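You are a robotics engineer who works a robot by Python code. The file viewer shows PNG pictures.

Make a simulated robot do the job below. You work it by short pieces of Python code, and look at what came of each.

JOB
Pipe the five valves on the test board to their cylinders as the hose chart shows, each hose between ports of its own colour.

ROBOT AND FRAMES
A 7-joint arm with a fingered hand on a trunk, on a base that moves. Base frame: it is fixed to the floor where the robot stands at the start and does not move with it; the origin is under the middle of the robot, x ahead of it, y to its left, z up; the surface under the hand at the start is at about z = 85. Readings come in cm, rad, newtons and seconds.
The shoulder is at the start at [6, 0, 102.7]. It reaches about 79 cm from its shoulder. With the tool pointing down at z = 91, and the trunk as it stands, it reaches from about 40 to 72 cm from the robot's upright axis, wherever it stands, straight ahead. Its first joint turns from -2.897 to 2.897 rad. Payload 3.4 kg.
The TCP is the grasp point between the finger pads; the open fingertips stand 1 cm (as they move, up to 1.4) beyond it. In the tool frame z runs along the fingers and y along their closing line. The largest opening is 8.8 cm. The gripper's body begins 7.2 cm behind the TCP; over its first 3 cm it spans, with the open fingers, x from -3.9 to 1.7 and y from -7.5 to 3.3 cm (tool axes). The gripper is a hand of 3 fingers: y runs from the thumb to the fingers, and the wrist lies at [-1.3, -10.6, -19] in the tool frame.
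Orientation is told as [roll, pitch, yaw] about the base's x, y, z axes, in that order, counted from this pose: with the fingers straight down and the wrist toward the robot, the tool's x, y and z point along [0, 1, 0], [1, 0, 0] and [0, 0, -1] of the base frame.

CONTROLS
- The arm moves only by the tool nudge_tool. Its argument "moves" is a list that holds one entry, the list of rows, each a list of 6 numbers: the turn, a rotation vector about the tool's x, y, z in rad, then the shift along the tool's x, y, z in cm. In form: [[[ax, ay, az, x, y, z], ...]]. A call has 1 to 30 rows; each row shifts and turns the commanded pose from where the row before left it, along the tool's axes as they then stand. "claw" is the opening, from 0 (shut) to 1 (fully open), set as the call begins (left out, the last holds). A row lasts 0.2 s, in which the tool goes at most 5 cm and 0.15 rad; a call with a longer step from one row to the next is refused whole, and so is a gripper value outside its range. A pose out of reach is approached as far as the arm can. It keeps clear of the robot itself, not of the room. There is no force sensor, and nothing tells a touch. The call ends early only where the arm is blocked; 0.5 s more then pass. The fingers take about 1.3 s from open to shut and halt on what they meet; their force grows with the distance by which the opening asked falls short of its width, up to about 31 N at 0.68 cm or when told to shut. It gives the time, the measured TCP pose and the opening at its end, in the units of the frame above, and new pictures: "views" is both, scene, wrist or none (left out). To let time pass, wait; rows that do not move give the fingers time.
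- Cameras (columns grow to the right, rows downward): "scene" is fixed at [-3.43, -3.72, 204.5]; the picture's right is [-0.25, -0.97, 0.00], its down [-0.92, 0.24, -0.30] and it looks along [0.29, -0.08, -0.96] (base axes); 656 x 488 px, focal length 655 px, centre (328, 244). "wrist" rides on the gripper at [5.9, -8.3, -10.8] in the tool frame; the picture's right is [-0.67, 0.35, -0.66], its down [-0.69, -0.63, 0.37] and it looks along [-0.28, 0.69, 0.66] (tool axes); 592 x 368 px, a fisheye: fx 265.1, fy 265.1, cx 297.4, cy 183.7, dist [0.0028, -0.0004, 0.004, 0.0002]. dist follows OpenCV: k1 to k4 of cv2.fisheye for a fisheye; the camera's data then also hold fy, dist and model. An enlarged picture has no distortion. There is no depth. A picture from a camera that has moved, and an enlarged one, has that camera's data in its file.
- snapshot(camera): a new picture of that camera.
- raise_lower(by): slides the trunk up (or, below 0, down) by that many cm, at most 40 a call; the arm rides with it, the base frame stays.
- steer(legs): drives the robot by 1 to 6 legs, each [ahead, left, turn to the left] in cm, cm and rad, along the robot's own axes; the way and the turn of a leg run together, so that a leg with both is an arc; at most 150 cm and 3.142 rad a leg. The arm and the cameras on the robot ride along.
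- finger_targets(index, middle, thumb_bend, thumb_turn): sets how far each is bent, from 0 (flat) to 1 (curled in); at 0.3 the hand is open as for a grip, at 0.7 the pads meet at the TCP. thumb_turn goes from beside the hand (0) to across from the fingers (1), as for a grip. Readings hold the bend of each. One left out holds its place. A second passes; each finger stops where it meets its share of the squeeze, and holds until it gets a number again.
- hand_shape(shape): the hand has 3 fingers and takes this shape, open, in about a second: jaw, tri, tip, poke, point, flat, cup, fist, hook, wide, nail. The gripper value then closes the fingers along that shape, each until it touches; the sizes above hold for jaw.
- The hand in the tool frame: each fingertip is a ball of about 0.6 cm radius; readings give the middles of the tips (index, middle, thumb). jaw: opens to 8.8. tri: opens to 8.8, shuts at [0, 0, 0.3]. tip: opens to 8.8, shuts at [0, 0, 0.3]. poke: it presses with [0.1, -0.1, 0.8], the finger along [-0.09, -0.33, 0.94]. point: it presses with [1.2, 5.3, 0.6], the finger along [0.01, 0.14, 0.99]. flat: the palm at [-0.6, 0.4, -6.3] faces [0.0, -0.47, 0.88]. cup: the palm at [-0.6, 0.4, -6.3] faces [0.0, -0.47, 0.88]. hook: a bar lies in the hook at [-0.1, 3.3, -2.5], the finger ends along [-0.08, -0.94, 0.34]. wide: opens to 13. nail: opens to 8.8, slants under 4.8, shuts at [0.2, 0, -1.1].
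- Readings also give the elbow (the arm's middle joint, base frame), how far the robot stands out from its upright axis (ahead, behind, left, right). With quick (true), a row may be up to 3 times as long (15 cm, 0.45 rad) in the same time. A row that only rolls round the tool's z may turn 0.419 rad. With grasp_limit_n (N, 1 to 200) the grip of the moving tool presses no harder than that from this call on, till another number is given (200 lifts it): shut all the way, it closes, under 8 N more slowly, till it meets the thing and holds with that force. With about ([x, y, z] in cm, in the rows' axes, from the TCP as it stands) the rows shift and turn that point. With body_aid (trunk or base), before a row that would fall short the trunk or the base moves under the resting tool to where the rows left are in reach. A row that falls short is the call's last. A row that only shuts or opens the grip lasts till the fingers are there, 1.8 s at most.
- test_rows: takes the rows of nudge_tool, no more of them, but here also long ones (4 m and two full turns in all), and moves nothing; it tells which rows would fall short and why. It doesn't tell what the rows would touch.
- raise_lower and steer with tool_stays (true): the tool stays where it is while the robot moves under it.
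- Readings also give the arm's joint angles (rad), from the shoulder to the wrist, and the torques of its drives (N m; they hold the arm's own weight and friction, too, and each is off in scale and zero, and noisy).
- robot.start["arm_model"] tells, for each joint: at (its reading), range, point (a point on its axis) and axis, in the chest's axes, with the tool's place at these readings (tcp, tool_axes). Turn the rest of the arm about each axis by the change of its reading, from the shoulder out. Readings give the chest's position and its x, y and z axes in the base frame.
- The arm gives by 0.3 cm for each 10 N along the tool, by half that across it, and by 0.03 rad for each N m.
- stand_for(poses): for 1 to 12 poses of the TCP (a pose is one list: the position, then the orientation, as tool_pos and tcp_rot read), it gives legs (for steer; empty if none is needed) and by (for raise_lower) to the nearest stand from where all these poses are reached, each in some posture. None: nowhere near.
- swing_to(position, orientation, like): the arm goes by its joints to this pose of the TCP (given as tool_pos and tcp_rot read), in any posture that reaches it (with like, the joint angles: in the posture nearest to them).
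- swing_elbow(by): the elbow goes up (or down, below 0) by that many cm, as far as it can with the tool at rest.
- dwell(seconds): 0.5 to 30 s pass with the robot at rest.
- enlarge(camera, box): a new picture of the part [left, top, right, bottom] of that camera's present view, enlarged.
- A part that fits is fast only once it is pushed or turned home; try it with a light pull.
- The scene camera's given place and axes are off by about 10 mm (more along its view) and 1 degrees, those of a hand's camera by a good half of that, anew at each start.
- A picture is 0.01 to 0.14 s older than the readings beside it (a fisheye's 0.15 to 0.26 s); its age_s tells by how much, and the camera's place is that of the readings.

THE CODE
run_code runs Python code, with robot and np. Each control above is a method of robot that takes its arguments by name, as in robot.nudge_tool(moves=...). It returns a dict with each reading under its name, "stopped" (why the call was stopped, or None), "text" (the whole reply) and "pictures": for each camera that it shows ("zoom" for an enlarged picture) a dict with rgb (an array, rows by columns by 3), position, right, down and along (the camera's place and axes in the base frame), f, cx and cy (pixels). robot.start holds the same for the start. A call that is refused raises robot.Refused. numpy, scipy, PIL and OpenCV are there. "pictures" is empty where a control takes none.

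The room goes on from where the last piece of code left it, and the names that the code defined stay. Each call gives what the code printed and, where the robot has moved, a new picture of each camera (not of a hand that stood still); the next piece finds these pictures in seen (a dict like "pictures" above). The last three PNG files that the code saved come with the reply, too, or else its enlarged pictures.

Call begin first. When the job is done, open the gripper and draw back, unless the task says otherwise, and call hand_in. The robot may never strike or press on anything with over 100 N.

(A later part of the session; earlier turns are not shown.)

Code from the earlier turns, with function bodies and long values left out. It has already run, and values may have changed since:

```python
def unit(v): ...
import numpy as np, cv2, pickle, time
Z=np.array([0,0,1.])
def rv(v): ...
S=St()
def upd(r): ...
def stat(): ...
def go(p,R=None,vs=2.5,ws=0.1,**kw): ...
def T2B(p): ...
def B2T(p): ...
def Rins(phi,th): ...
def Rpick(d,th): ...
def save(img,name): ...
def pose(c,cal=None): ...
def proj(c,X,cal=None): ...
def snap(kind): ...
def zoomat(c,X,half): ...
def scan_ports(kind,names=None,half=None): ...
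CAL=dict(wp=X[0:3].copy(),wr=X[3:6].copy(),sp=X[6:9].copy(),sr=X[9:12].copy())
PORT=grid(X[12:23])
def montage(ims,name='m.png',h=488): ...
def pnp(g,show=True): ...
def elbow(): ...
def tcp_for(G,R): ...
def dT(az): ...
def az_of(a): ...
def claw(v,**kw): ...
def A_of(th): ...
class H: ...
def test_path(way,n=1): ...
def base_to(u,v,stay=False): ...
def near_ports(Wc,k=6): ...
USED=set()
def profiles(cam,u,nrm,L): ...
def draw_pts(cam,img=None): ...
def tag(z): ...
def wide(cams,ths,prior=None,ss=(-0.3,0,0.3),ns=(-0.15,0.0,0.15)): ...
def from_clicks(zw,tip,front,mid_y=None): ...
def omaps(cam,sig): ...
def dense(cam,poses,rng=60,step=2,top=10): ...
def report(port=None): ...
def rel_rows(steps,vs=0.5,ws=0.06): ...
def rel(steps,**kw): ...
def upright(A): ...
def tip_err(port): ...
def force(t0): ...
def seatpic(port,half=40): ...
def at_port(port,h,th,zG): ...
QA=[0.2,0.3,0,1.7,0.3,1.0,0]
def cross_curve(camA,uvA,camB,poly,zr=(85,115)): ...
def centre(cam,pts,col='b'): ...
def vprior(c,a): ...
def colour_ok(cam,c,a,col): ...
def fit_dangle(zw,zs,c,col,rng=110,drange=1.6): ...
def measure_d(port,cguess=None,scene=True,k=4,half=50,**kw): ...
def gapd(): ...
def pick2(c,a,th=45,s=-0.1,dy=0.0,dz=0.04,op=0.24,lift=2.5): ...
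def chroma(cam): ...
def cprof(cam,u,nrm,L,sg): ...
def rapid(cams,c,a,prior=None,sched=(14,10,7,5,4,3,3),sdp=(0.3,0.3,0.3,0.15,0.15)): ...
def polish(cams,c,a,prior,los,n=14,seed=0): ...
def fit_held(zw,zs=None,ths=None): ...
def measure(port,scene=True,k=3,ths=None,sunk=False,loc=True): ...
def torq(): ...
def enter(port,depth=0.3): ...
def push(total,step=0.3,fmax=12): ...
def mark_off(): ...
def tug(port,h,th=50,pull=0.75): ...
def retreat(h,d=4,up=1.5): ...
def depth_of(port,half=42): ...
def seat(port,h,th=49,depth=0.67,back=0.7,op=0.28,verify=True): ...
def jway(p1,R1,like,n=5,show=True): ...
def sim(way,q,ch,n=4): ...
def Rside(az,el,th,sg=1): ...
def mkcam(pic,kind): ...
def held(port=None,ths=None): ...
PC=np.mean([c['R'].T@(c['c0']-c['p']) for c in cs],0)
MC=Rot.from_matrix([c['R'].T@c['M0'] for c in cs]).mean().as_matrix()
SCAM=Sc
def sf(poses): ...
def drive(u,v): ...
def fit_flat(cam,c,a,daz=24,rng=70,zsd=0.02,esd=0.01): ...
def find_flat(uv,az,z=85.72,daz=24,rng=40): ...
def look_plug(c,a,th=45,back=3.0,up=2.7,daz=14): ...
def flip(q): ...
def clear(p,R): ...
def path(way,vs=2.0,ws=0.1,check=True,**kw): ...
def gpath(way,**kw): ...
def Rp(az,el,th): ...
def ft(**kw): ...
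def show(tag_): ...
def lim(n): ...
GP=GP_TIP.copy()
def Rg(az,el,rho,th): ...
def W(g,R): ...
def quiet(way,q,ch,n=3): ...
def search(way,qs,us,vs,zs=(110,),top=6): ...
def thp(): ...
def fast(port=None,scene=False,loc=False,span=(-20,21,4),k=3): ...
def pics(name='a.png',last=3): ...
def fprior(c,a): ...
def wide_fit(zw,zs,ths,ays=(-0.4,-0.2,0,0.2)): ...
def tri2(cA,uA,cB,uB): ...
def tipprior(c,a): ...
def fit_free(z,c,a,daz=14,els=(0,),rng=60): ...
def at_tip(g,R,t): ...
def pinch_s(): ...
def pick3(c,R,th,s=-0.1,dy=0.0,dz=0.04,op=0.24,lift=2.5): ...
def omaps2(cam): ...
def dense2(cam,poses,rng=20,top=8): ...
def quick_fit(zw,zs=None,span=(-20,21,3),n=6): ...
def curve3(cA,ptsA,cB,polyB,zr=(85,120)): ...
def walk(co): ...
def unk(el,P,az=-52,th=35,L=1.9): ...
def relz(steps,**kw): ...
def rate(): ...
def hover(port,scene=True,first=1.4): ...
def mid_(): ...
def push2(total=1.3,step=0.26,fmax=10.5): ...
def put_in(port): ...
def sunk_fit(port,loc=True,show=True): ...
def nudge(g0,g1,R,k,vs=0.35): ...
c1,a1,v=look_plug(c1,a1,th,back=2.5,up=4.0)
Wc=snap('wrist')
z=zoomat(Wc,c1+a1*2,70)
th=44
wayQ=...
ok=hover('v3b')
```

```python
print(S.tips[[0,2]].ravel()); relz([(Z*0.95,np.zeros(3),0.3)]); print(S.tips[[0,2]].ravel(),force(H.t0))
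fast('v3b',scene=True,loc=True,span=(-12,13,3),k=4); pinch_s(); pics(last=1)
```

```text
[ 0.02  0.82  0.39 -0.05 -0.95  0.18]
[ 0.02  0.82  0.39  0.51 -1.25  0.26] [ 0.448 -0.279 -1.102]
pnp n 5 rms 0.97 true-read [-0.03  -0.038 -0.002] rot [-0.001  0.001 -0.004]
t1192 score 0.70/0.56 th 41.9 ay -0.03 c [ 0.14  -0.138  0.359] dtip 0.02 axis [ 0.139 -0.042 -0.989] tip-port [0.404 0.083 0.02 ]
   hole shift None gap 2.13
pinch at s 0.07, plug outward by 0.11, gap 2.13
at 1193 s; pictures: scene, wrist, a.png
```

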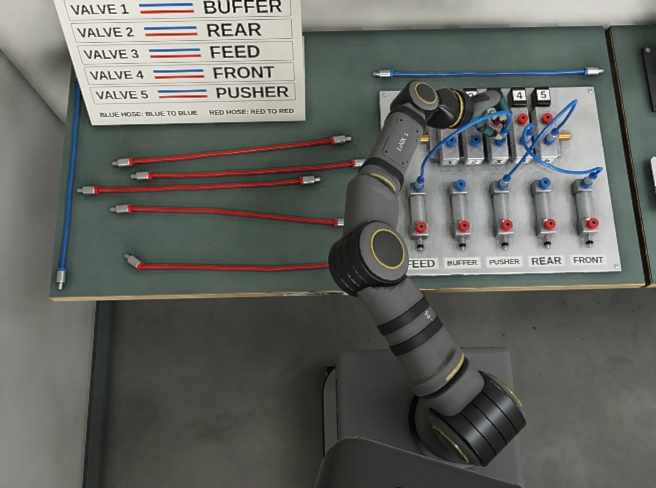

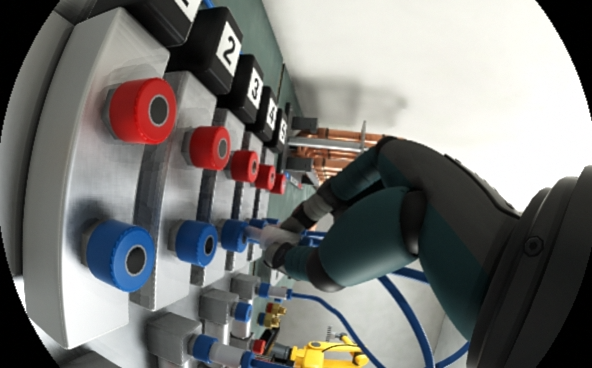

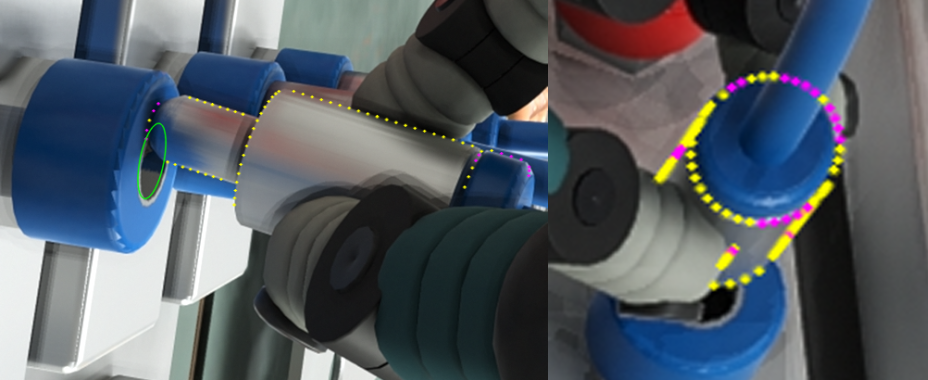

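```python
relz([(Z*0.5,np.zeros(3),0.3)]); claw(0,grasp_limit_n=14); print(S.tips[[0,2]].ravel())
for k in range(3):
    fast('v3b',scene=True,loc=(k==0),span=(-9,10,3),k=4); print('   tips',S.tips[[0,2]].ravel())
    relz([(Z*0.5-tip_err('v3b'),upright(H.A)*(0.7 if k==0 else 0),0.25)],ws=0.04)
fast('v3b',scene=True,loc=True,span=(-9,10,3),k=4); print('   tips',S.tips[[0,2]].ravel()); pinch_s(); pics(last=2)
```

```text
[ 0.14  0.74  0.42 -0.11 -1.34  0.3 ]
pnp n 6 rms 0.25 true-read [-0.046  0.112 -0.112] rot [ 0.003 -0.005 -0.002]
t1194 score 0.73/0.59 th 45.2 ay -0.10 c [-0.01  -0.242  0.333] dtip 0.11 axis [ 0.053 -0.034 -0.998] tip-port [0.076 0.138 0.61 ]
   hole shift [-0.528 -0.524] gap 2.10
   tips [ 0.14  0.74  0.42 -0.11 -1.34  0.3 ]
t1195 score 0.68/0.58 th 45.2 ay -0.08 c [ 0.029 -0.148  0.458] dtip 0.17 axis [ 0.032 -0.025 -0.999] tip-port [-0.007  0.024  0.544]
   hole shift [-10.973   4.154] gap 2.10
   tips [ 0.14  0.74  0.42 -0.11 -1.34  0.3 ]
t1196 score 0.63/0.44 th 43.6 ay -0.10 c [ 0.201 -0.316  0.638] dtip 0.00 axis [ 0.039  0.007 -0.999] tip-port [0.003 0.061 0.256]
   hole shift None gap 2.10
   tips [ 0.14  0.74  0.42 -0.11 -1.34  0.3 ]
pnp n 6 rms 0.21 true-read [-0.007  0.089 -0.006] rot [ 0.    -0.005 -0.003]
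t1197 score 0.77/0.57 th 44.8 ay -0.03 c [ 0.062 -0.166  0.377] dtip 0.11 axis [ 0.081 -0.057 -0.995] tip-port [ 0.191 -0.238  0.709]
   hole shift [-0.268 -0.411] gap 2.19
   tips [ 0.01  0.83  0.33  0.07 -1.36  0.28]
pinch at s -0.06, plug outward by 0.04, gap 2.19
at 1197 s; pictures: scene, wrist, a.png
```

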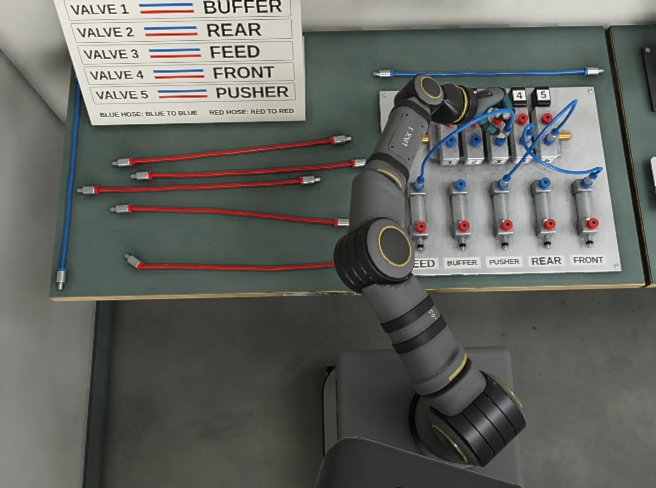

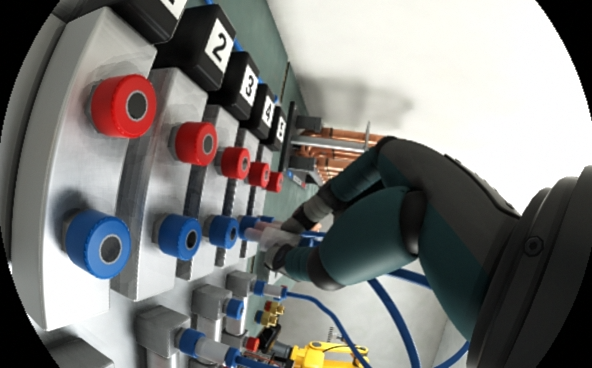

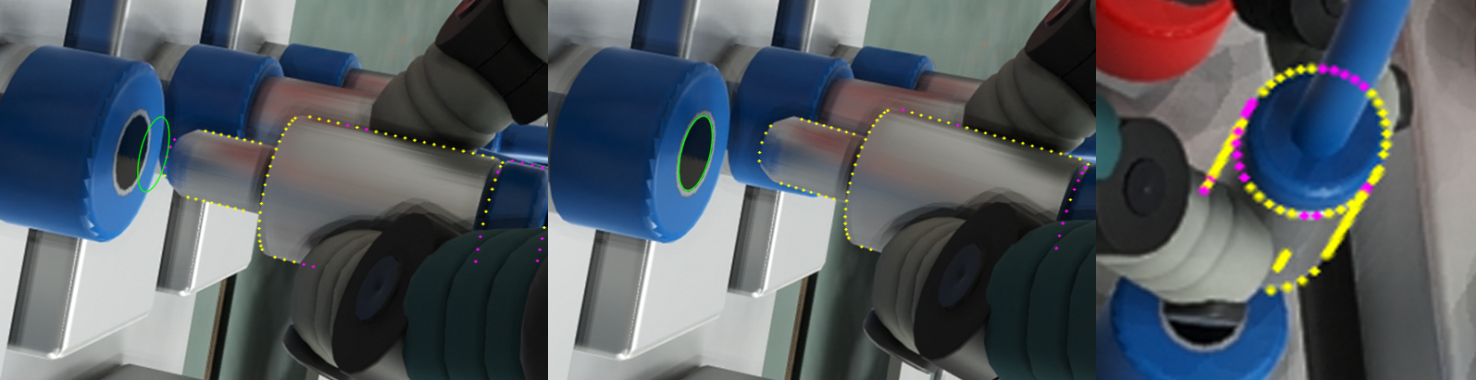

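```python
def sample(n=4,dt=0.5):
    for k in range(n):
        upd(robot.dwell(seconds=dt)); Wc=snap('wrist'); H.t=S.r['time_s']; z=zoomat(Wc,S.p+S.R@(H.c+1.1*H.a),46); H.p,H.R,H.cj=z['p'].copy(),z['R'].copy(),CAL
        quick_fit(tag(z),None,(-9,10,3),n=10); tt=H.c+H.a*2.2; u=proj(z,H.p+H.R@tt); o,_=pose(z); dcam=H.R.T@unit(H.p+H.R@tt-o)
        print('t %.1f score %.2f th %.1f ay %.2f tip'%(H.t,H.v,thp(),H.a[1]),np.round(tt,2),'dir',np.round(dcam*15,2),'tips',S.tips[[0,2]].ravel())
sample(4); claw(0,grasp_limit_n=200); print('full'); sample(4)
```

```text
t 1197.6 score 0.74 th 45.0 ay -0.01 tip [ 1.68 -0.27  1.8 ] dir [-4.09  7.39 12.4 ] tips [ 0.01  0.83  0.33  0.07 -1.36  0.28]
t 1198.2 score 0.77 th 45.2 ay -0.03 tip [ 1.64 -0.3   1.82] dir [-4.12  7.35 12.41] tips [ 0.01  0.83  0.33  0.08 -1.33  0.25]
t 1198.7 score 0.77 th 45.2 ay -0.03 tip [ 1.64 -0.3   1.82] dir [-4.12  7.35 12.41] tips [ 0.01  0.83  0.33  0.08 -1.33  0.25]
t 1199.2 score 0.77 th 45.2 ay -0.03 tip [ 1.64 -0.3   1.82] dir [-4.12  7.35 12.41] tips [ 0.01  0.83  0.33  0.08 -1.33  0.25]
full
t 1200.4 score 0.68 th 46.3 ay -0.11 tip [ 1.53 -0.55  1.78] dir [-4.26  7.17 12.47] tips [ 0.08  0.67  0.33 -0.26 -1.33  0.31]
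t 1200.9 score 0.70 th 45.8 ay -0.11 tip [ 1.55 -0.52  1.81] dir [-4.23  7.18 12.47] tips [ 0.08  0.67  0.33 -0.06 -1.27  0.34]
t 1201.4 score 0.70 th 45.1 ay -0.12 tip [ 1.57 -0.53  1.79] dir [-4.22  7.18 12.47] tips [ 0.08  0.67  0.33 -0.06 -1.27  0.34]
t 1201.9 score 0.76 th 43.1 ay -0.09 tip [ 1.7  -0.45  1.77] dir [-4.1   7.26 12.47] tips [ 0.08  0.67  0.33 -0.05 -1.25  0.28]
at 1202 s; pictures: scene, wrist, 1926_zoom.png, 1929_zoom.png, 1932_zoom.png
```

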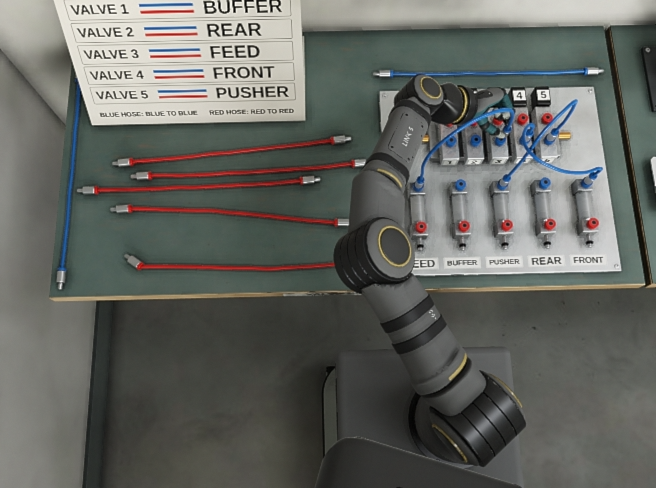

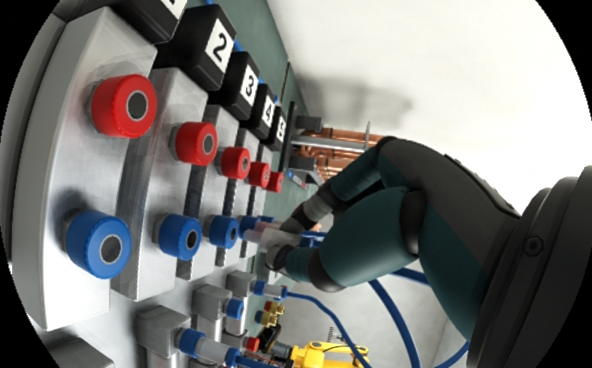

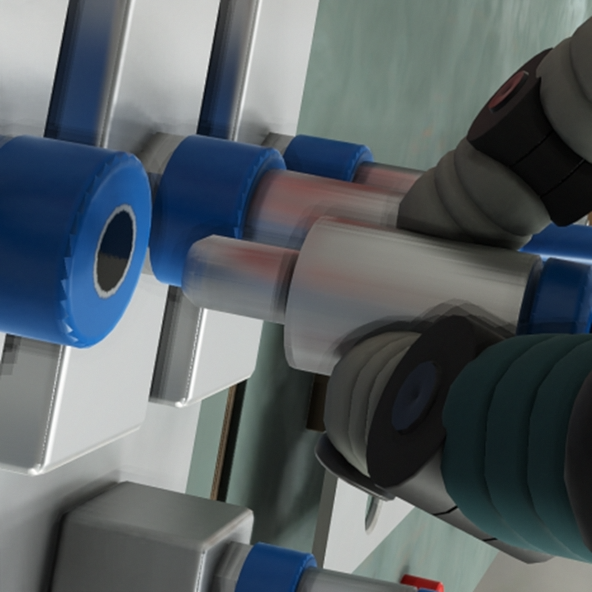

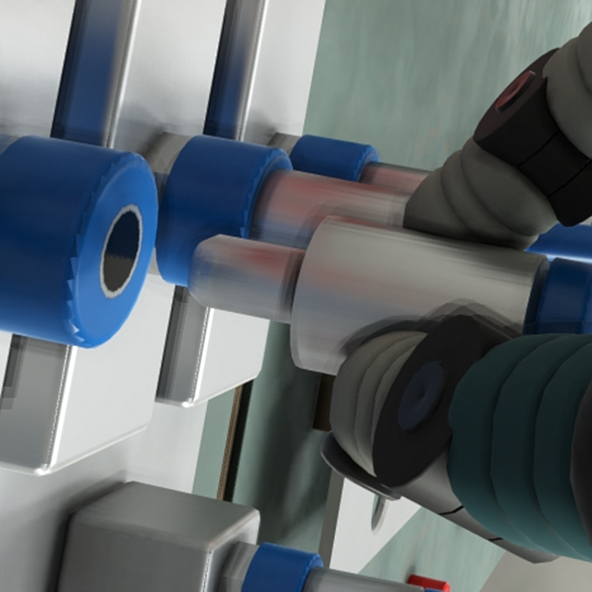

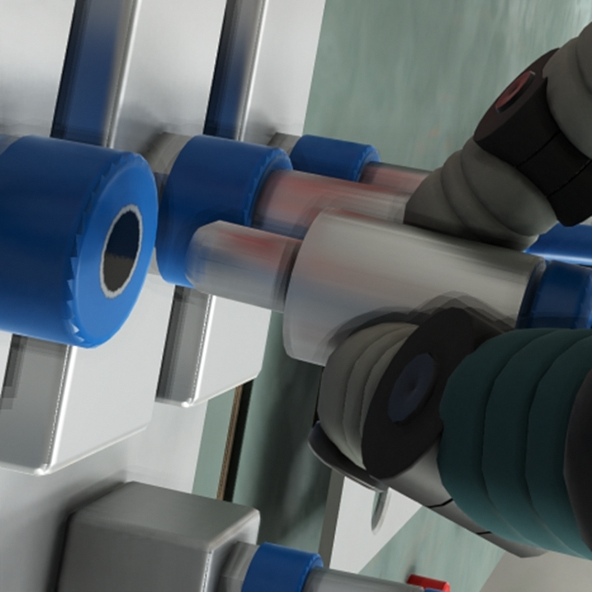

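```python
open('lib45.py','w').write('''
def hover(port,scene=True,first=1.4):
    if first:
        relz([(Z*first-tip_err(port),upright(H.A),1.0)],ws=0.09)
    fast(port,scene=scene,loc=True,span=(-12,13,3),k=4)
    if H.v<0.45 or not 30<thp()<72: return False
    for k in range(5):
        e=tip_err(port); w=upright(H.A); big=np.linalg.norm(e[:2])>0.25 or np.linalg.norm(w)>0.06 or e[2]>0.9
        relz([(Z*(0.55 if big else 0.33)-e,w if np.linalg.norm(w)>0.035 else w*0,0.45)]); fast(port,scene=scene,loc=True,span=(-6,7,3),k=4); e=tip_err(port)
        if H.v>0.5 and np.linalg.norm(e[:2])<0.13 and abs(H.dtip)<0.2 and np.linalg.norm(upright(H.A))<0.06: return True
        if H.v<0.35 or not 30<thp()<72: return False
    return False
def enter(port,depth=0.28):
    e=tip_err(port); H.t0=torq()
    relz([(-e*[1,1,0],np.zeros(3),0.3),(-Z*(e[2]+depth),np.zeros(3),0.2)])
    F=force(H.t0); print('entered, force',np.round(F,1)); return F
def put_in(port):
    r=rate()
    if abs(r)>0.8:
        d=np.radians(np.clip(r,-3,3)*1.2); Rr=rv(np.array([0,-d,0])); mid=mid_()
        H.c=mid+Rr@(H.c-mid); H.a=Rr@H.a; H.C=H.p+H.R@H.c; H.A=H.R@H.a; print('creep %.1f deg/s allowed for'%r)
    F=enter(port)
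    if gapd()<1.75 or F[2]<-3.6:
        relz([(Z*0.7,np.zeros(3),0.35)]); print('RIM? backed off'); return 0
    push2(); sunk_fit(port); return -tip_err(port)[2]
''')
exec(open('lib45.py').read())
claw(0,grasp_limit_n=14); ok=hover('v3b',first=0); print(ok)
if ok: d=put_in('v3b')
pics(last=2)
```

```text
pnp n 6 rms 12.92 true-read [-0.169  0.162 -0.1  ] rot [ 0.025 -0.005 -0.026]
t1203 score 0.73/0.44 th 42.9 ay -0.03 c [ 0.088 -0.188  0.339] dtip 0.03 axis [ 0.101 -0.01  -0.995] tip-port [0.077 0.001 0.612]
   hole shift None gap 2.14
pnp n 6 rms 1.51 true-read [-0.108  0.116  0.069] rot [ 0.005 -0.003 -0.008]
t1204 score 0.78/0.54 th 42.2 ay -0.06 c [ 0.065 -0.162  0.378] dtip 0.01 axis [-0.015  0.006 -1.   ] tip-port [ 0.111 -0.057  0.62 ]
   hole shift [-0.203  1.785] gap 2.16
True
creep -0.9 deg/s allowed for
entered, force [-2.3  0.8  1.4]
push 0.24/2/0.05 0.22/4/0.12 0.49/4/0.14 0.66/7/0.14 0.84/11/0.14
pnp n 4 rms 0.09 true-read [-0.01  -0.032  0.009] rot [ 0.003 -0.003 -0.003]
sunk: score 0.66 depth 0.76 tilt [-0.04  0.01 -1.  ] tip [-0.01  0.01 -0.76] pinch-port [-0.04  0.07  1.33]
pinch at s 0.17, plug outward by -0.02, gap 2.08
at 1210 s; pictures: scene, wrist, a.png
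```

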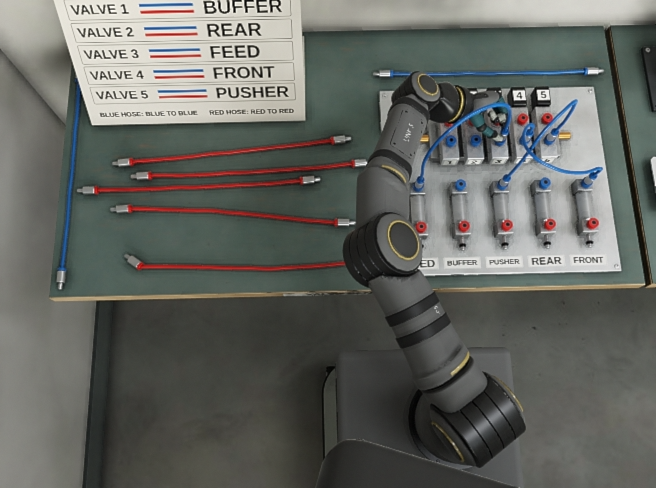

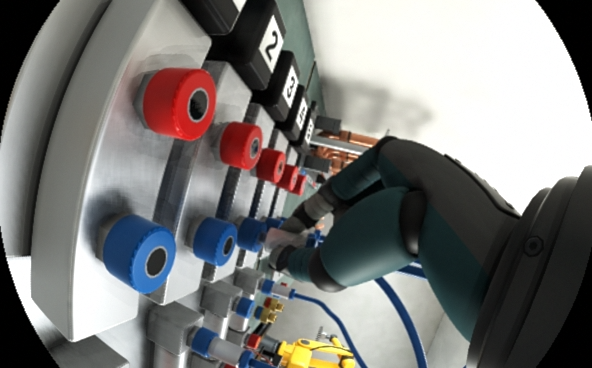

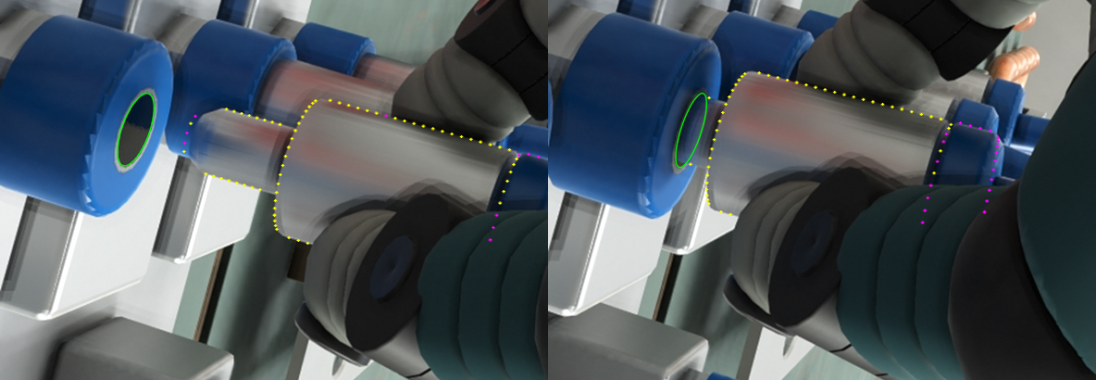

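```python
open('lib46.py','w').write('''
def setpose(z,p,R):
    z=dict(z); z['p']=p.copy(); z['R']=R.copy(); z['M0']=R@MC; z['c0']=p+R@PC; return z
def fixcam(z): return setpose(z,H.p,H.R)
def locate(k=6,extra=()):
    Wc=snap('wrist'); names=list(dict.fromkeys(list(extra)+near_ports(Wc,k))); g=scan_ports('wrist',names)
    g={n:v for n,v in g.items() if n not in USED}
    if len(g)<2: print('few ports',list(g))
    if not g: H.p,H.R,H.cj=S.p.copy(),S.R.copy(),CAL; return
    g={n:(setpose(c,Wc['p'],Wc['R']),mu,ax) for n,(c,mu,ax) in g.items()}
    for it in range(2):
        H.p,H.R,H.cj=pnp(g,show=False); res={n:np.linalg.norm(proj(c,PORT[n],H.cj)-mu) for n,(c,mu,ax) in g.items()}; bad=max(res,key=res.get)
        if res[bad]<1.2 or len(g)<4: break
        if it==0: g.pop(bad)
    H.g=g; print('  pnp n %d worst %.2f true-read'%(len(g),res[bad]),np.round(B2T(H.p-S.p),2))
_seat=seat
def seat(port,h,**kw):
    rel([(Z*kw.pop('back',0.65),np.zeros(3),0.25)]); claw(kw.get('op',0.28),grasp_limit_n=200); return _seat(port,h,back=0,**kw)
def pick2(c,a,th=45,s=-0.1,dy=0.0,dz=0.04,op=0.24,lift=1.8): return pick3(c,Rpick(a,th),th,s,dy,dz,op,lift)
def pick3(c,R,th,s=-0.1,dy=0.0,dz=0.04,op=0.24,lift=1.8):
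    a=R@A_of(th); up_=R@np.array([np.sin(np.radians(th)),0,-np.cos(np.radians(th))]); G=c+s*a+up_*dz+R[:,1]*dy
    if abs(S.w/8.8-op)>0.035: claw(op,grasp_limit_n=200)
    path([(tcp_for(G+up_*1.7-0.5*a,R),R)],vs=1.0); go(tcp_for(G,R),R,vs=0.5); e=S.p-tcp_for(G,R)
    if np.linalg.norm(e)>0.17: go(tcp_for(G,R),R,vs=0.5); e=S.p-tcp_for(G,R)
    t_open=S.tips.copy(); claw(0,grasp_limit_n=6); d0=gapd(); mid=mid_()
    go(S.p+Z*lift,R,vs=0.9); d1=gapd()
    if d1<1.7: print('PICK FAILED',B2T(e),t_open,d0,mid,d1); return False
    claw(0,grasp_limit_n=GRIP); print('pick err',np.round(B2T(e),2),'tip gaps %.2f %.2f %.2f'%(d0,d1,gapd()),'mid',mid)
    H.c=GP-s*A_of(th); H.a=A_of(th); H.log=[]; return gapd()>1.6
GRIP=15
''')
exec(open('lib46.py').read())
print(az_of(S.R[:,2]))
ok=seat('v3b',-135,depth=0.75); print(ok)
if ok: go(S.p+dT(35)*4+Z*1.0,S.R,vs=0.8)
zs=zoomat(SCAM,T2B([47,-30,100]),110); montage([H.seat,zs['rgb']],'a.png',488)
```

```text
-129.49523873097868
few ports ['v1r']
  pnp n 1 worst 0.00 true-read [-0.05  0.08  0.04]
seat: gap 1.31 0.34/10 0.71/7 0.65/11 0.99/14 1.07/18
  pnp n 2 worst 0.01 true-read [ 0.03 -0.02  0.08]
DEPTH v3b 1.21 (score 0.69)
True
at 1224 s; pictures: scene, wrist, a.png
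```

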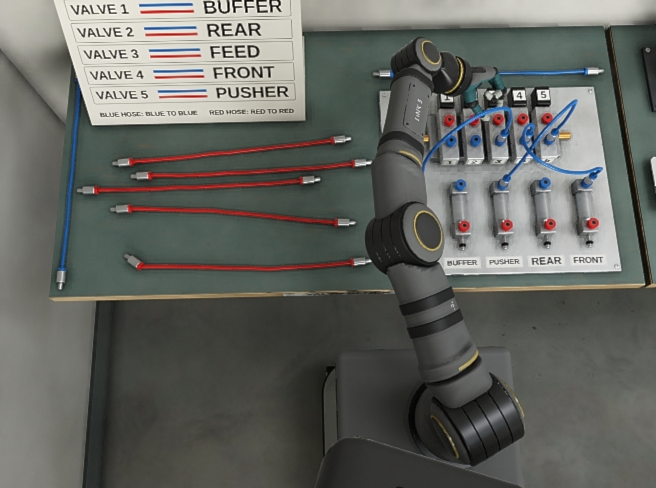

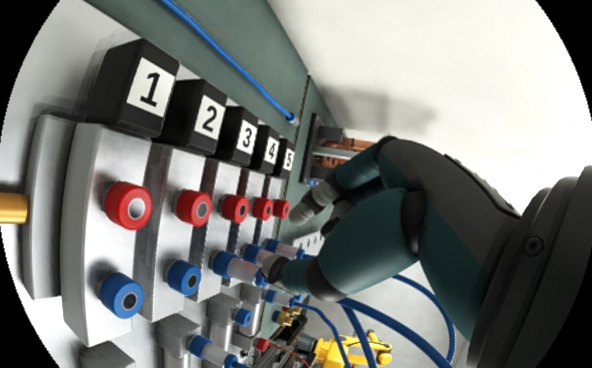

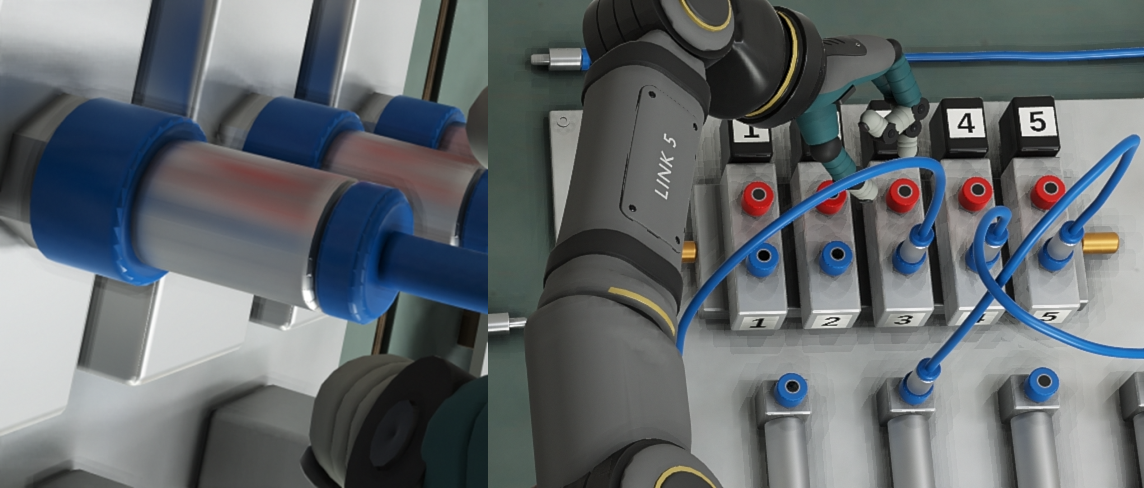

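```python
path([W((56,-33,101),Rg(48,-72,0,45)),W((57,-26,112),Rg(55,-45,0,45)),W((56,-14,116),Rg(80,-15,0,30))],vs=1.8); stat()
th=15
wayR=[W((67.9,-19,90),Rg(90,0,0,th)),W((67.9,-17.5,85.7),Rg(90,0,0,th)),W((68,-19,100),Rg(90,20,0,th)),W((67,-17,120),Rg(75,45,0,th)),W((66,-10,133),Rg(60,62,0,th)),W((50,-8,133),Rg(60,62,0,th))]
out=search(wayR,[list(S.q),QA],(-6,-2,1),(-18,-10,-2,6),top=8)
c,a,zs,v=find_flat((67.9,-17.5),90); save(H.find,'a.png')
```

```text
t 1228.7 p [ 51.99 -25.52 116.41] rpy [0.265, 0.001, -0.383] w 2.78 q [-0.539  0.48  -0.592  1.197  0.403  0.862  0.202] chest [-10.96 -23.14 110.26] base [-11.22, -23.2, -0.205]
margin 0.60 base (-2,-18,110) posture 0 elbow z 117 [ 0.03  1.08 -0.2   0.97  0.84  0.59 -0.58] [ 0.15 -0.29  0.08  1.96  1.4   0.46 -0.01]
margin 0.60 base (-2,-18,110) posture 1 elbow z 117 [ 0.21  1.08  0.15  0.97  0.39  0.51 -0.37] [ 0.79 -0.36  0.59  1.96  1.58  0.64 -0.04]
margin 0.56 base (1,-10,110) posture 0 elbow z 119 [ 0.2   1.02 -0.17  1.08  0.94  0.64 -0.82] [ 0.36 -0.34  0.    2.01  1.41  0.75 -0.09]
margin 0.56 base (1,-10,110) posture 1 elbow z 119 [ 0.4   1.02  0.19  1.08  0.5   0.54 -0.62] [ 0.95 -0.39  0.45  2.01  1.57  0.93 -0.11]
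margin 0.51 base (1,-18,110) posture 1 elbow z 120 [ 0.26  0.95  0.2   1.22  0.44  0.41 -0.46] [ 0.82 -0.5   0.55  2.06  1.61  0.73 -0.01]
margin 0.51 base (1,-18,110) posture 0 elbow z 121 [ 0.06  0.94 -0.13  1.22  0.89  0.49 -0.72] [ 0.18 -0.4   0.1   2.06  1.39  0.49  0.02]
margin 0.21 base (-2,-10,110) posture 1 elbow z 112 [ 0.34  1.18  0.14  0.79  0.45  0.66 -0.51] [ 0.97 -0.27  0.54  1.91  1.56  0.85 -0.12]
margin 0.21 base (-2,-10,110) posture 0 elbow z 112 [ 0.18  1.18 -0.23  0.79  0.87  0.73 -0.66] [ 0.38 -0.23  0.04  1.91  1.44  0.72 -0.1 ]
plug [ 67.857 -17.609  85.72 ] az 88.9 score 0.72
at 1229 s; pictures: scene, wrist, a.png
```

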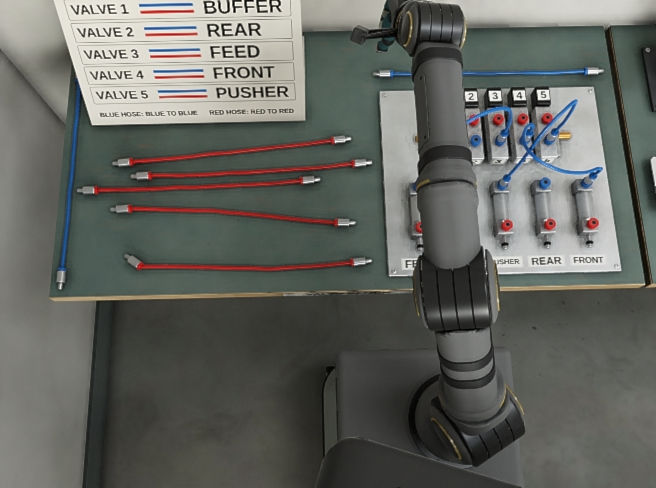

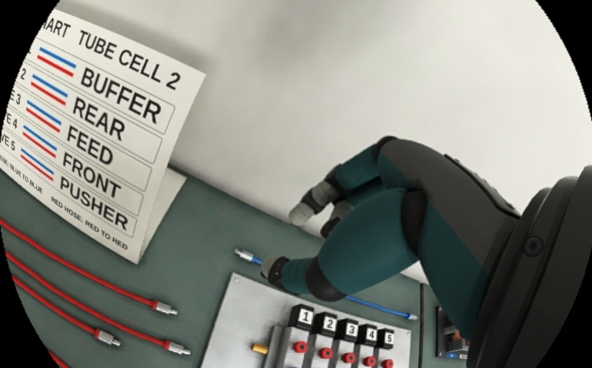

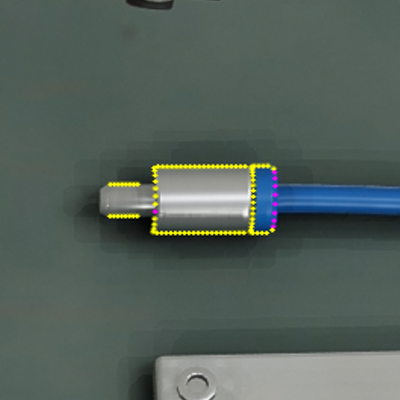

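```python
base_to(1,-9,stay=True); print(B2T(S.cp),B2T(S.p)); th=15; H.col='b'
path([W((66,-17,104),Rg(89,0,0,th))],vs=2); c1,a1,v=look_plug(c,a,th,back=3.0,up=2.7); save(H.look,'a.png'); stat(); print(elbow())
print(test_path([(tcp_for(c1,Rpick(a1,th)),Rpick(a1,th))]+wayR[2:]))
```

```text
[  1.093  -9.008 110.28 ] [ 56.097 -14.185 116.24 ]
wrist fit [ 67.823 -17.926  85.714] az 89.6 score 0.74 shift [-0.035 -0.316 -0.006]
t 1238.1 p [ 62.14 -34.42  88.73] rpy [0.261, 0.001, -0.227] w 2.78 q [ 0.195  1.098 -0.272  1.021  1.059  0.682 -0.881] chest [ -0.74  -9.08 110.29] base [-0.78, -9.1, -0.21]
[ 31.067 -14.519 119.   ]
True
at 1238 s; pictures: scene, wrist, a.png
```

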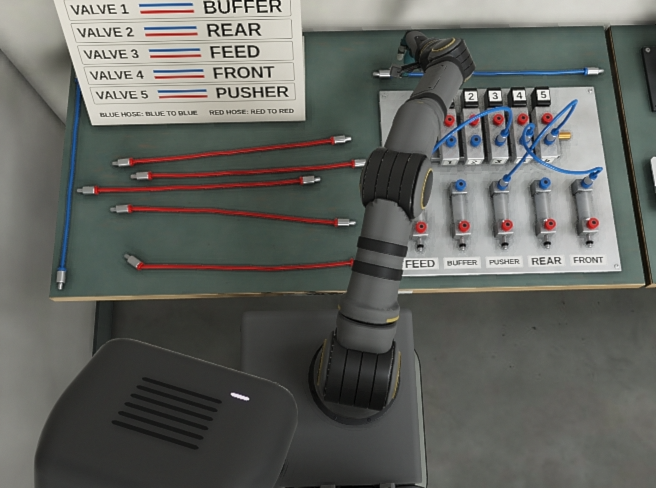

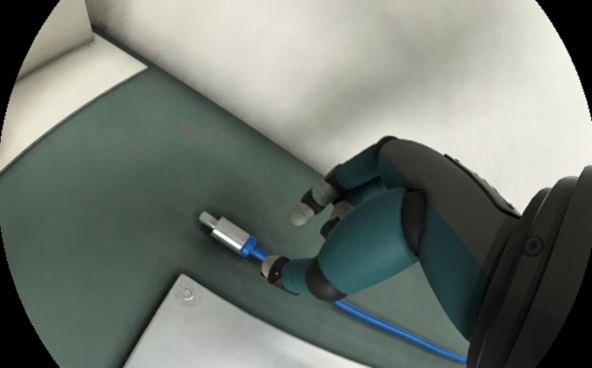

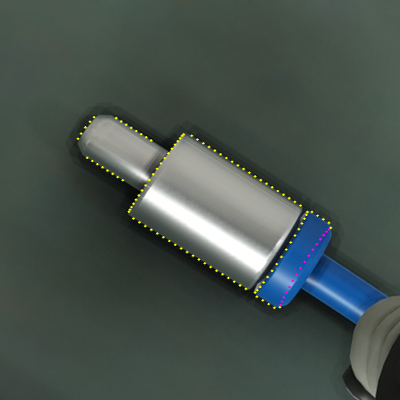

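```python
ok=pick2(c1,a1,th,s=-0.3)
if ok:
    path(wayR[2:5],vs=2.2,ws=0.1,check=False); fast(span=(-30,22,3)); pinch_s(); stat()
    zs=zoomat(SCAM,T2B([66,-14,95]),110); montage([zs['rgb'],draw_pts(H.zw)],'a.png',488)
```

```text
pick err [-0.02 -0.05 -0.05] tip gaps 2.09 2.39 2.16 mid [ 0.005 -0.22   0.315]
t1251 score 0.57/0.00 th 6.2 ay -0.02 c [ 0.449 -0.019  0.241] dtip -0.00 axis [0.148 0.294 0.944]
pinch at s -0.39, plug outward by -0.14, gap 2.05
t 1250.8 p [ 62.19 -23.84 133.13] rpy [1.345, -0.002, -0.738] w 0.8 q [ 0.218  0.293 -0.103  1.325  1.381  0.709 -0.002] chest [ -0.93  -8.92 110.14] base [-0.78, -9.1, -0.21]
at 1251 s; pictures: scene, wrist, a.png
```

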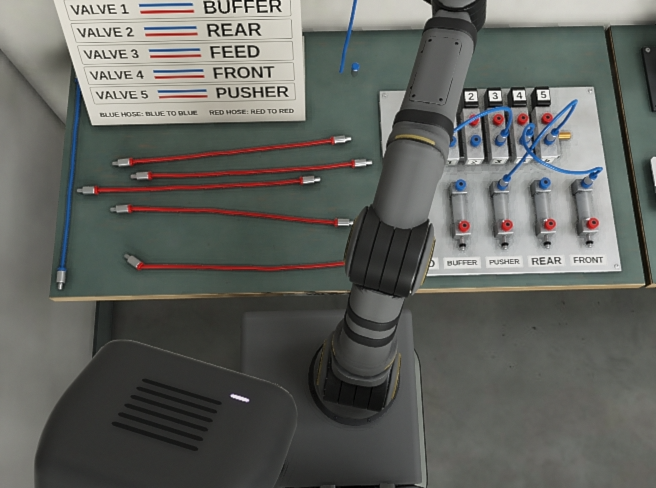

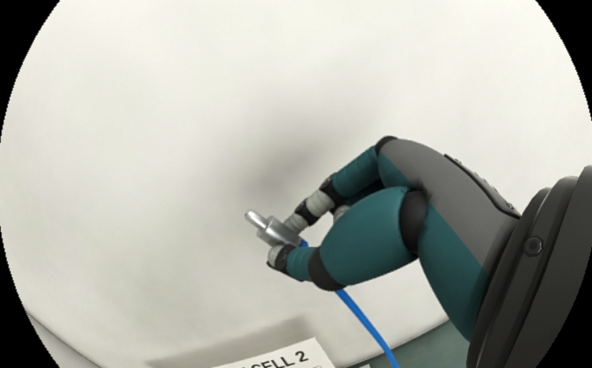

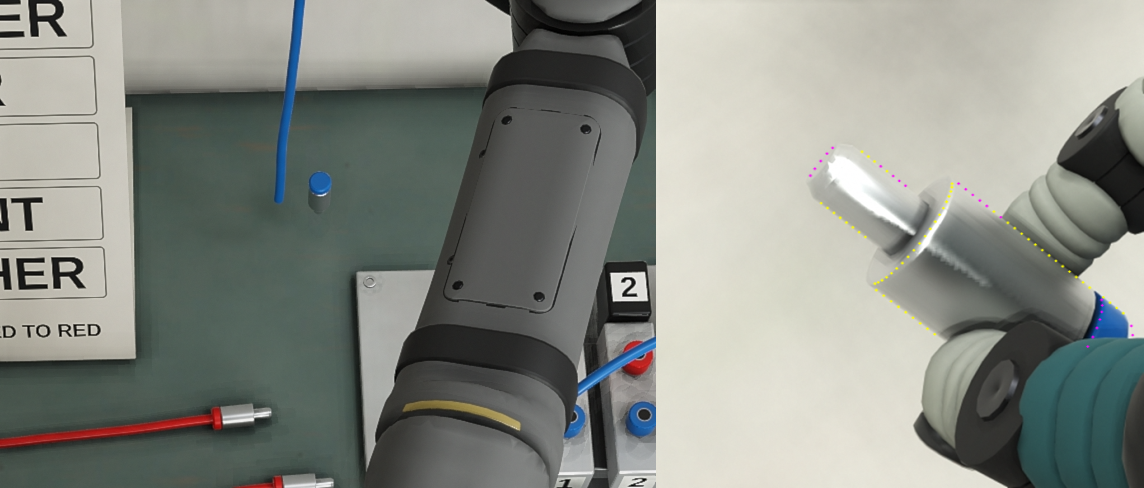

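```python
upd(robot.dwell(seconds=2)); zs=zoomat(SCAM,T2B([66,-10,92]),55); upd(robot.dwell(seconds=0.5)); z2=zoomat(SCAM,T2B([66,-10,92]),55); montage([zs['rgb'],z2['rgb']],'a.png',420); print(gapd())
```

```text
2.2002272609891915
at 1258 s; pictures: scene, wrist, a.png
```

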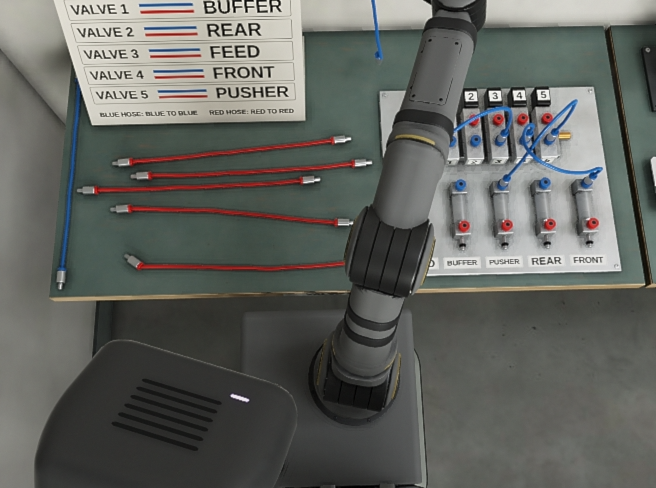

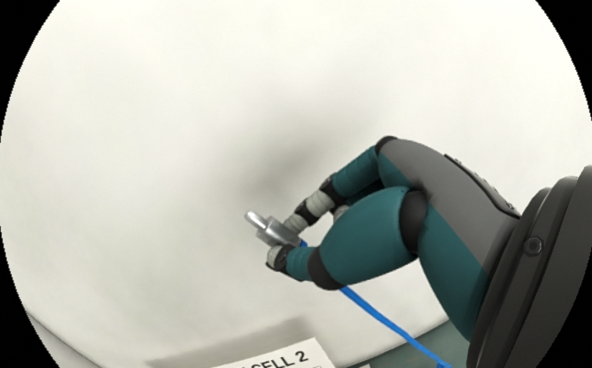

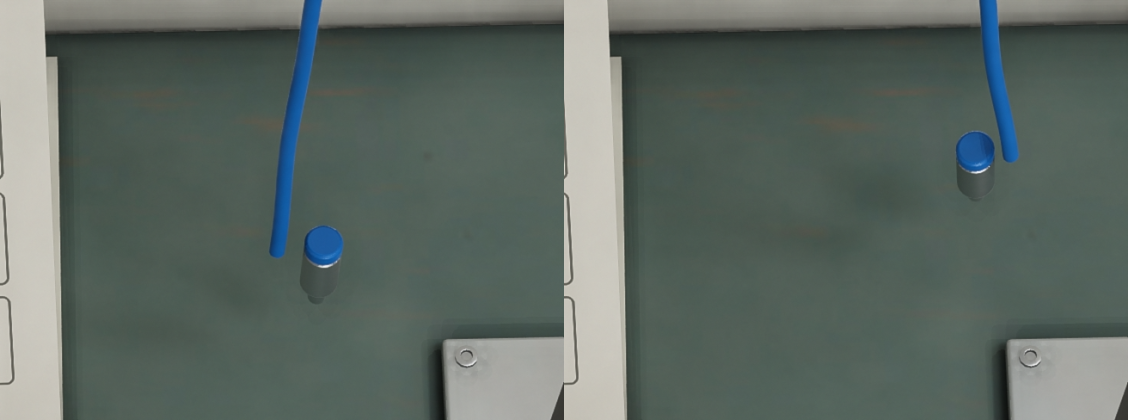

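```python
R=S.R.copy(); go(S.p-Z*4.5,R,vs=0.8); upd(robot.dwell(seconds=1.0)); go(S.p+Z*4.5,R,vs=0.6)
path([W((50,-7,133),Rg(60,66,0,15))],vs=0.9,ws=0.05); drive(-15,-4); print(B2T(S.p),gapd())
zs=zoomat(SCAM,T2B([34,-3,92]),80); save(zs['rgb'],'a.png'); stat()
```

```text
[ 33.991  -2.272 133.08 ] 2.2002272609891915
t 1272.7 p [ 32.79  -9.24 133.08] rpy [1.413, 0.003, -0.732] w 0.77 q [ 0.243 -0.333 -0.103  2.047  1.511  0.724 -0.169] chest [-15.24  -1.04 110.19] base [-15.25, -0.84, -0.214]
at 1273 s; pictures: scene, wrist, a.png
```

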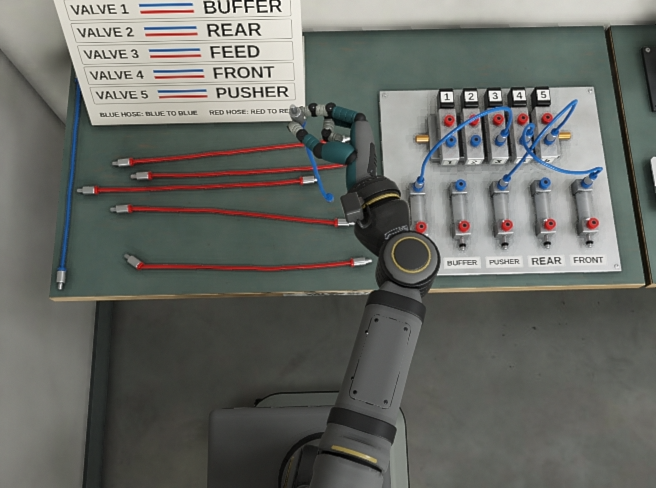

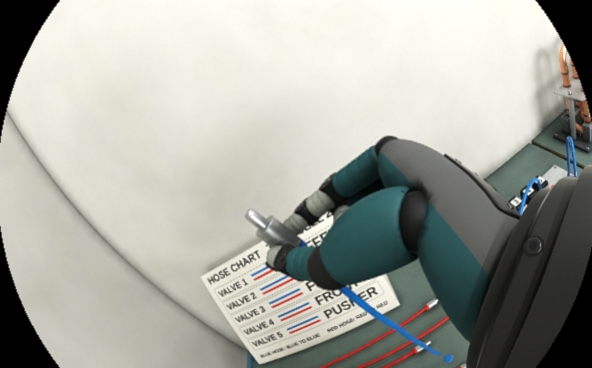

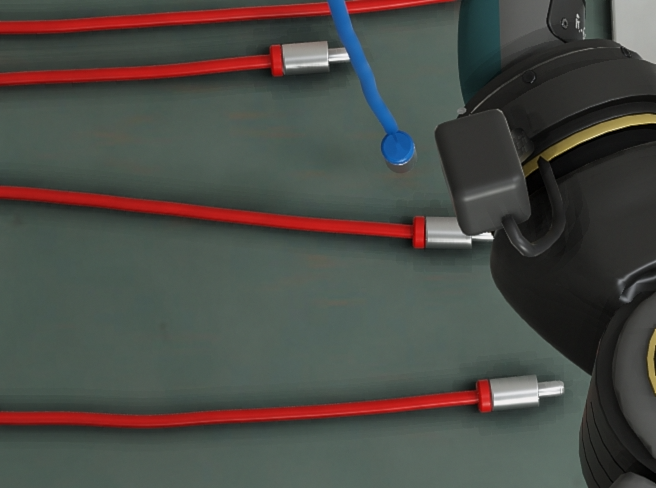

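```python
path([W((33.3,-6,131),Rg(75,70,0,15))],vs=0.5,ws=0.04); path([W((33.3,-6,128.8),Rg(80,70,0,15))],vs=0.15,ws=0.04); path([W((33.3,-4,125),Rg(85,65,0,15))],vs=0.6,ws=0.05)
zs=zoomat(SCAM,T2B([34,-5,88]),80); save(zs['rgb'],'a.png')
wayL=[W((33.3,8,116),Rg(90,50,0,15)),W((33.5,22,102),Rg(90,35,0,15)),W((33.5,33,90),Rg(90,10,0,15)),W((33.5,36,86.3),Rg(90,0,0,10))]
sim(wayL,S.q,(S.cp,S.cR)); print(test_path(wayL))
```

```text
[ 33.3     7.738 116.078] q [ 0.079  0.011 -0.105  2.107  1.512  0.968 -0.712] err 0.00 elbow [ -5.107  -4.789 136.198] wrist [ 22.712  -9.999 122.952]
[ 33.5    21.767 102.143] q [-0.206  0.272  0.123  2.147  2.116  0.448 -1.344] err 0.00 elbow [  1.205  -1.63  134.366] wrist [ 22.914   6.415 113.379]
[33.5   32.85  90.228] q [-1.01   0.724 -0.355  1.736  2.585  0.028 -1.603] err 0.01 elbow [  2.694  11.864 127.585] wrist [ 22.914  23.684 106.9  ]
[33.5   35.914 86.559] q [-0.895  0.902 -0.074  1.42   2.238 -0.411 -1.45 ] err 0.01 elbow [  5.541  13.28  123.673] wrist [ 22.91   31.374 105.034]
True
at 1285 s; pictures: scene, wrist, a.png
```

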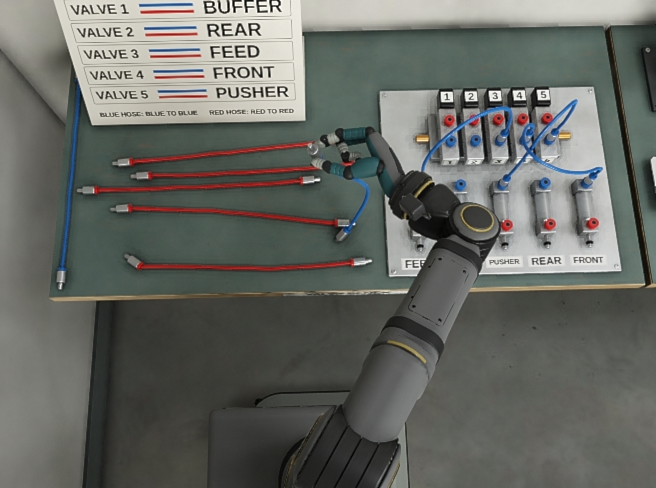

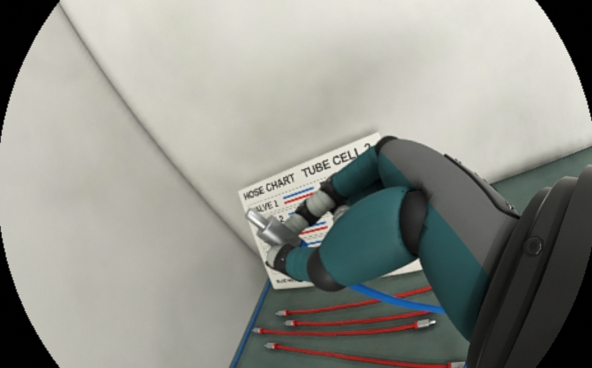

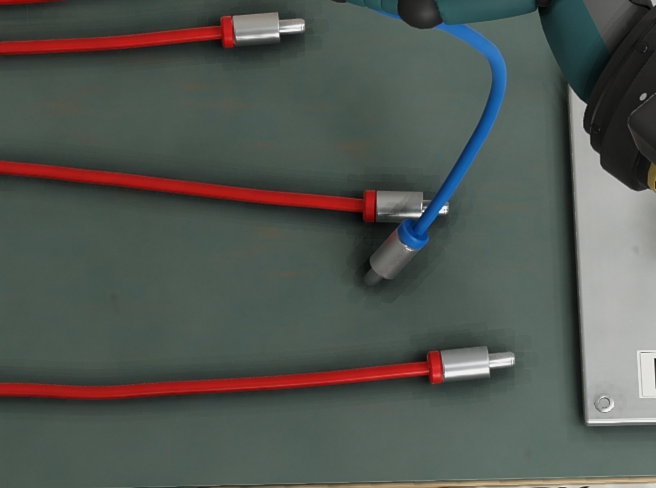

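```python
wayL=[W((32.8,8,116),Rg(90,50,0,15)),W((32.8,24,103),Rg(90,32,0,12)),W((33.3,36,91),Rg(90,10,0,10)),W((33.8,39.5,86.1),Rg(90,0,0,5))]
path(wayL,vs=1.6,ws=0.08); claw(0.26,grasp_limit_n=200); go(S.p+Z*5-dT(90)*1,S.R,vs=1.2); stat()
path([W((30,28,108),Rg(120,0,0,15))],vs=2.2)
zs=zoomat(SCAM,T2B([36,15,86]),170); save(zs['rgb'],'a.png')
```

```text
t 1297.1 p [41.01 30.63 91.27] rpy [0.088, 0.002, -0.205] w 2.49 q [-0.916  0.906 -0.042  1.222  2.431 -0.651 -1.721] chest [-15.36  -0.72 110.11] base [-15.24, -0.85, -0.214]
at 1300 s; pictures: scene, wrist, a.png
```

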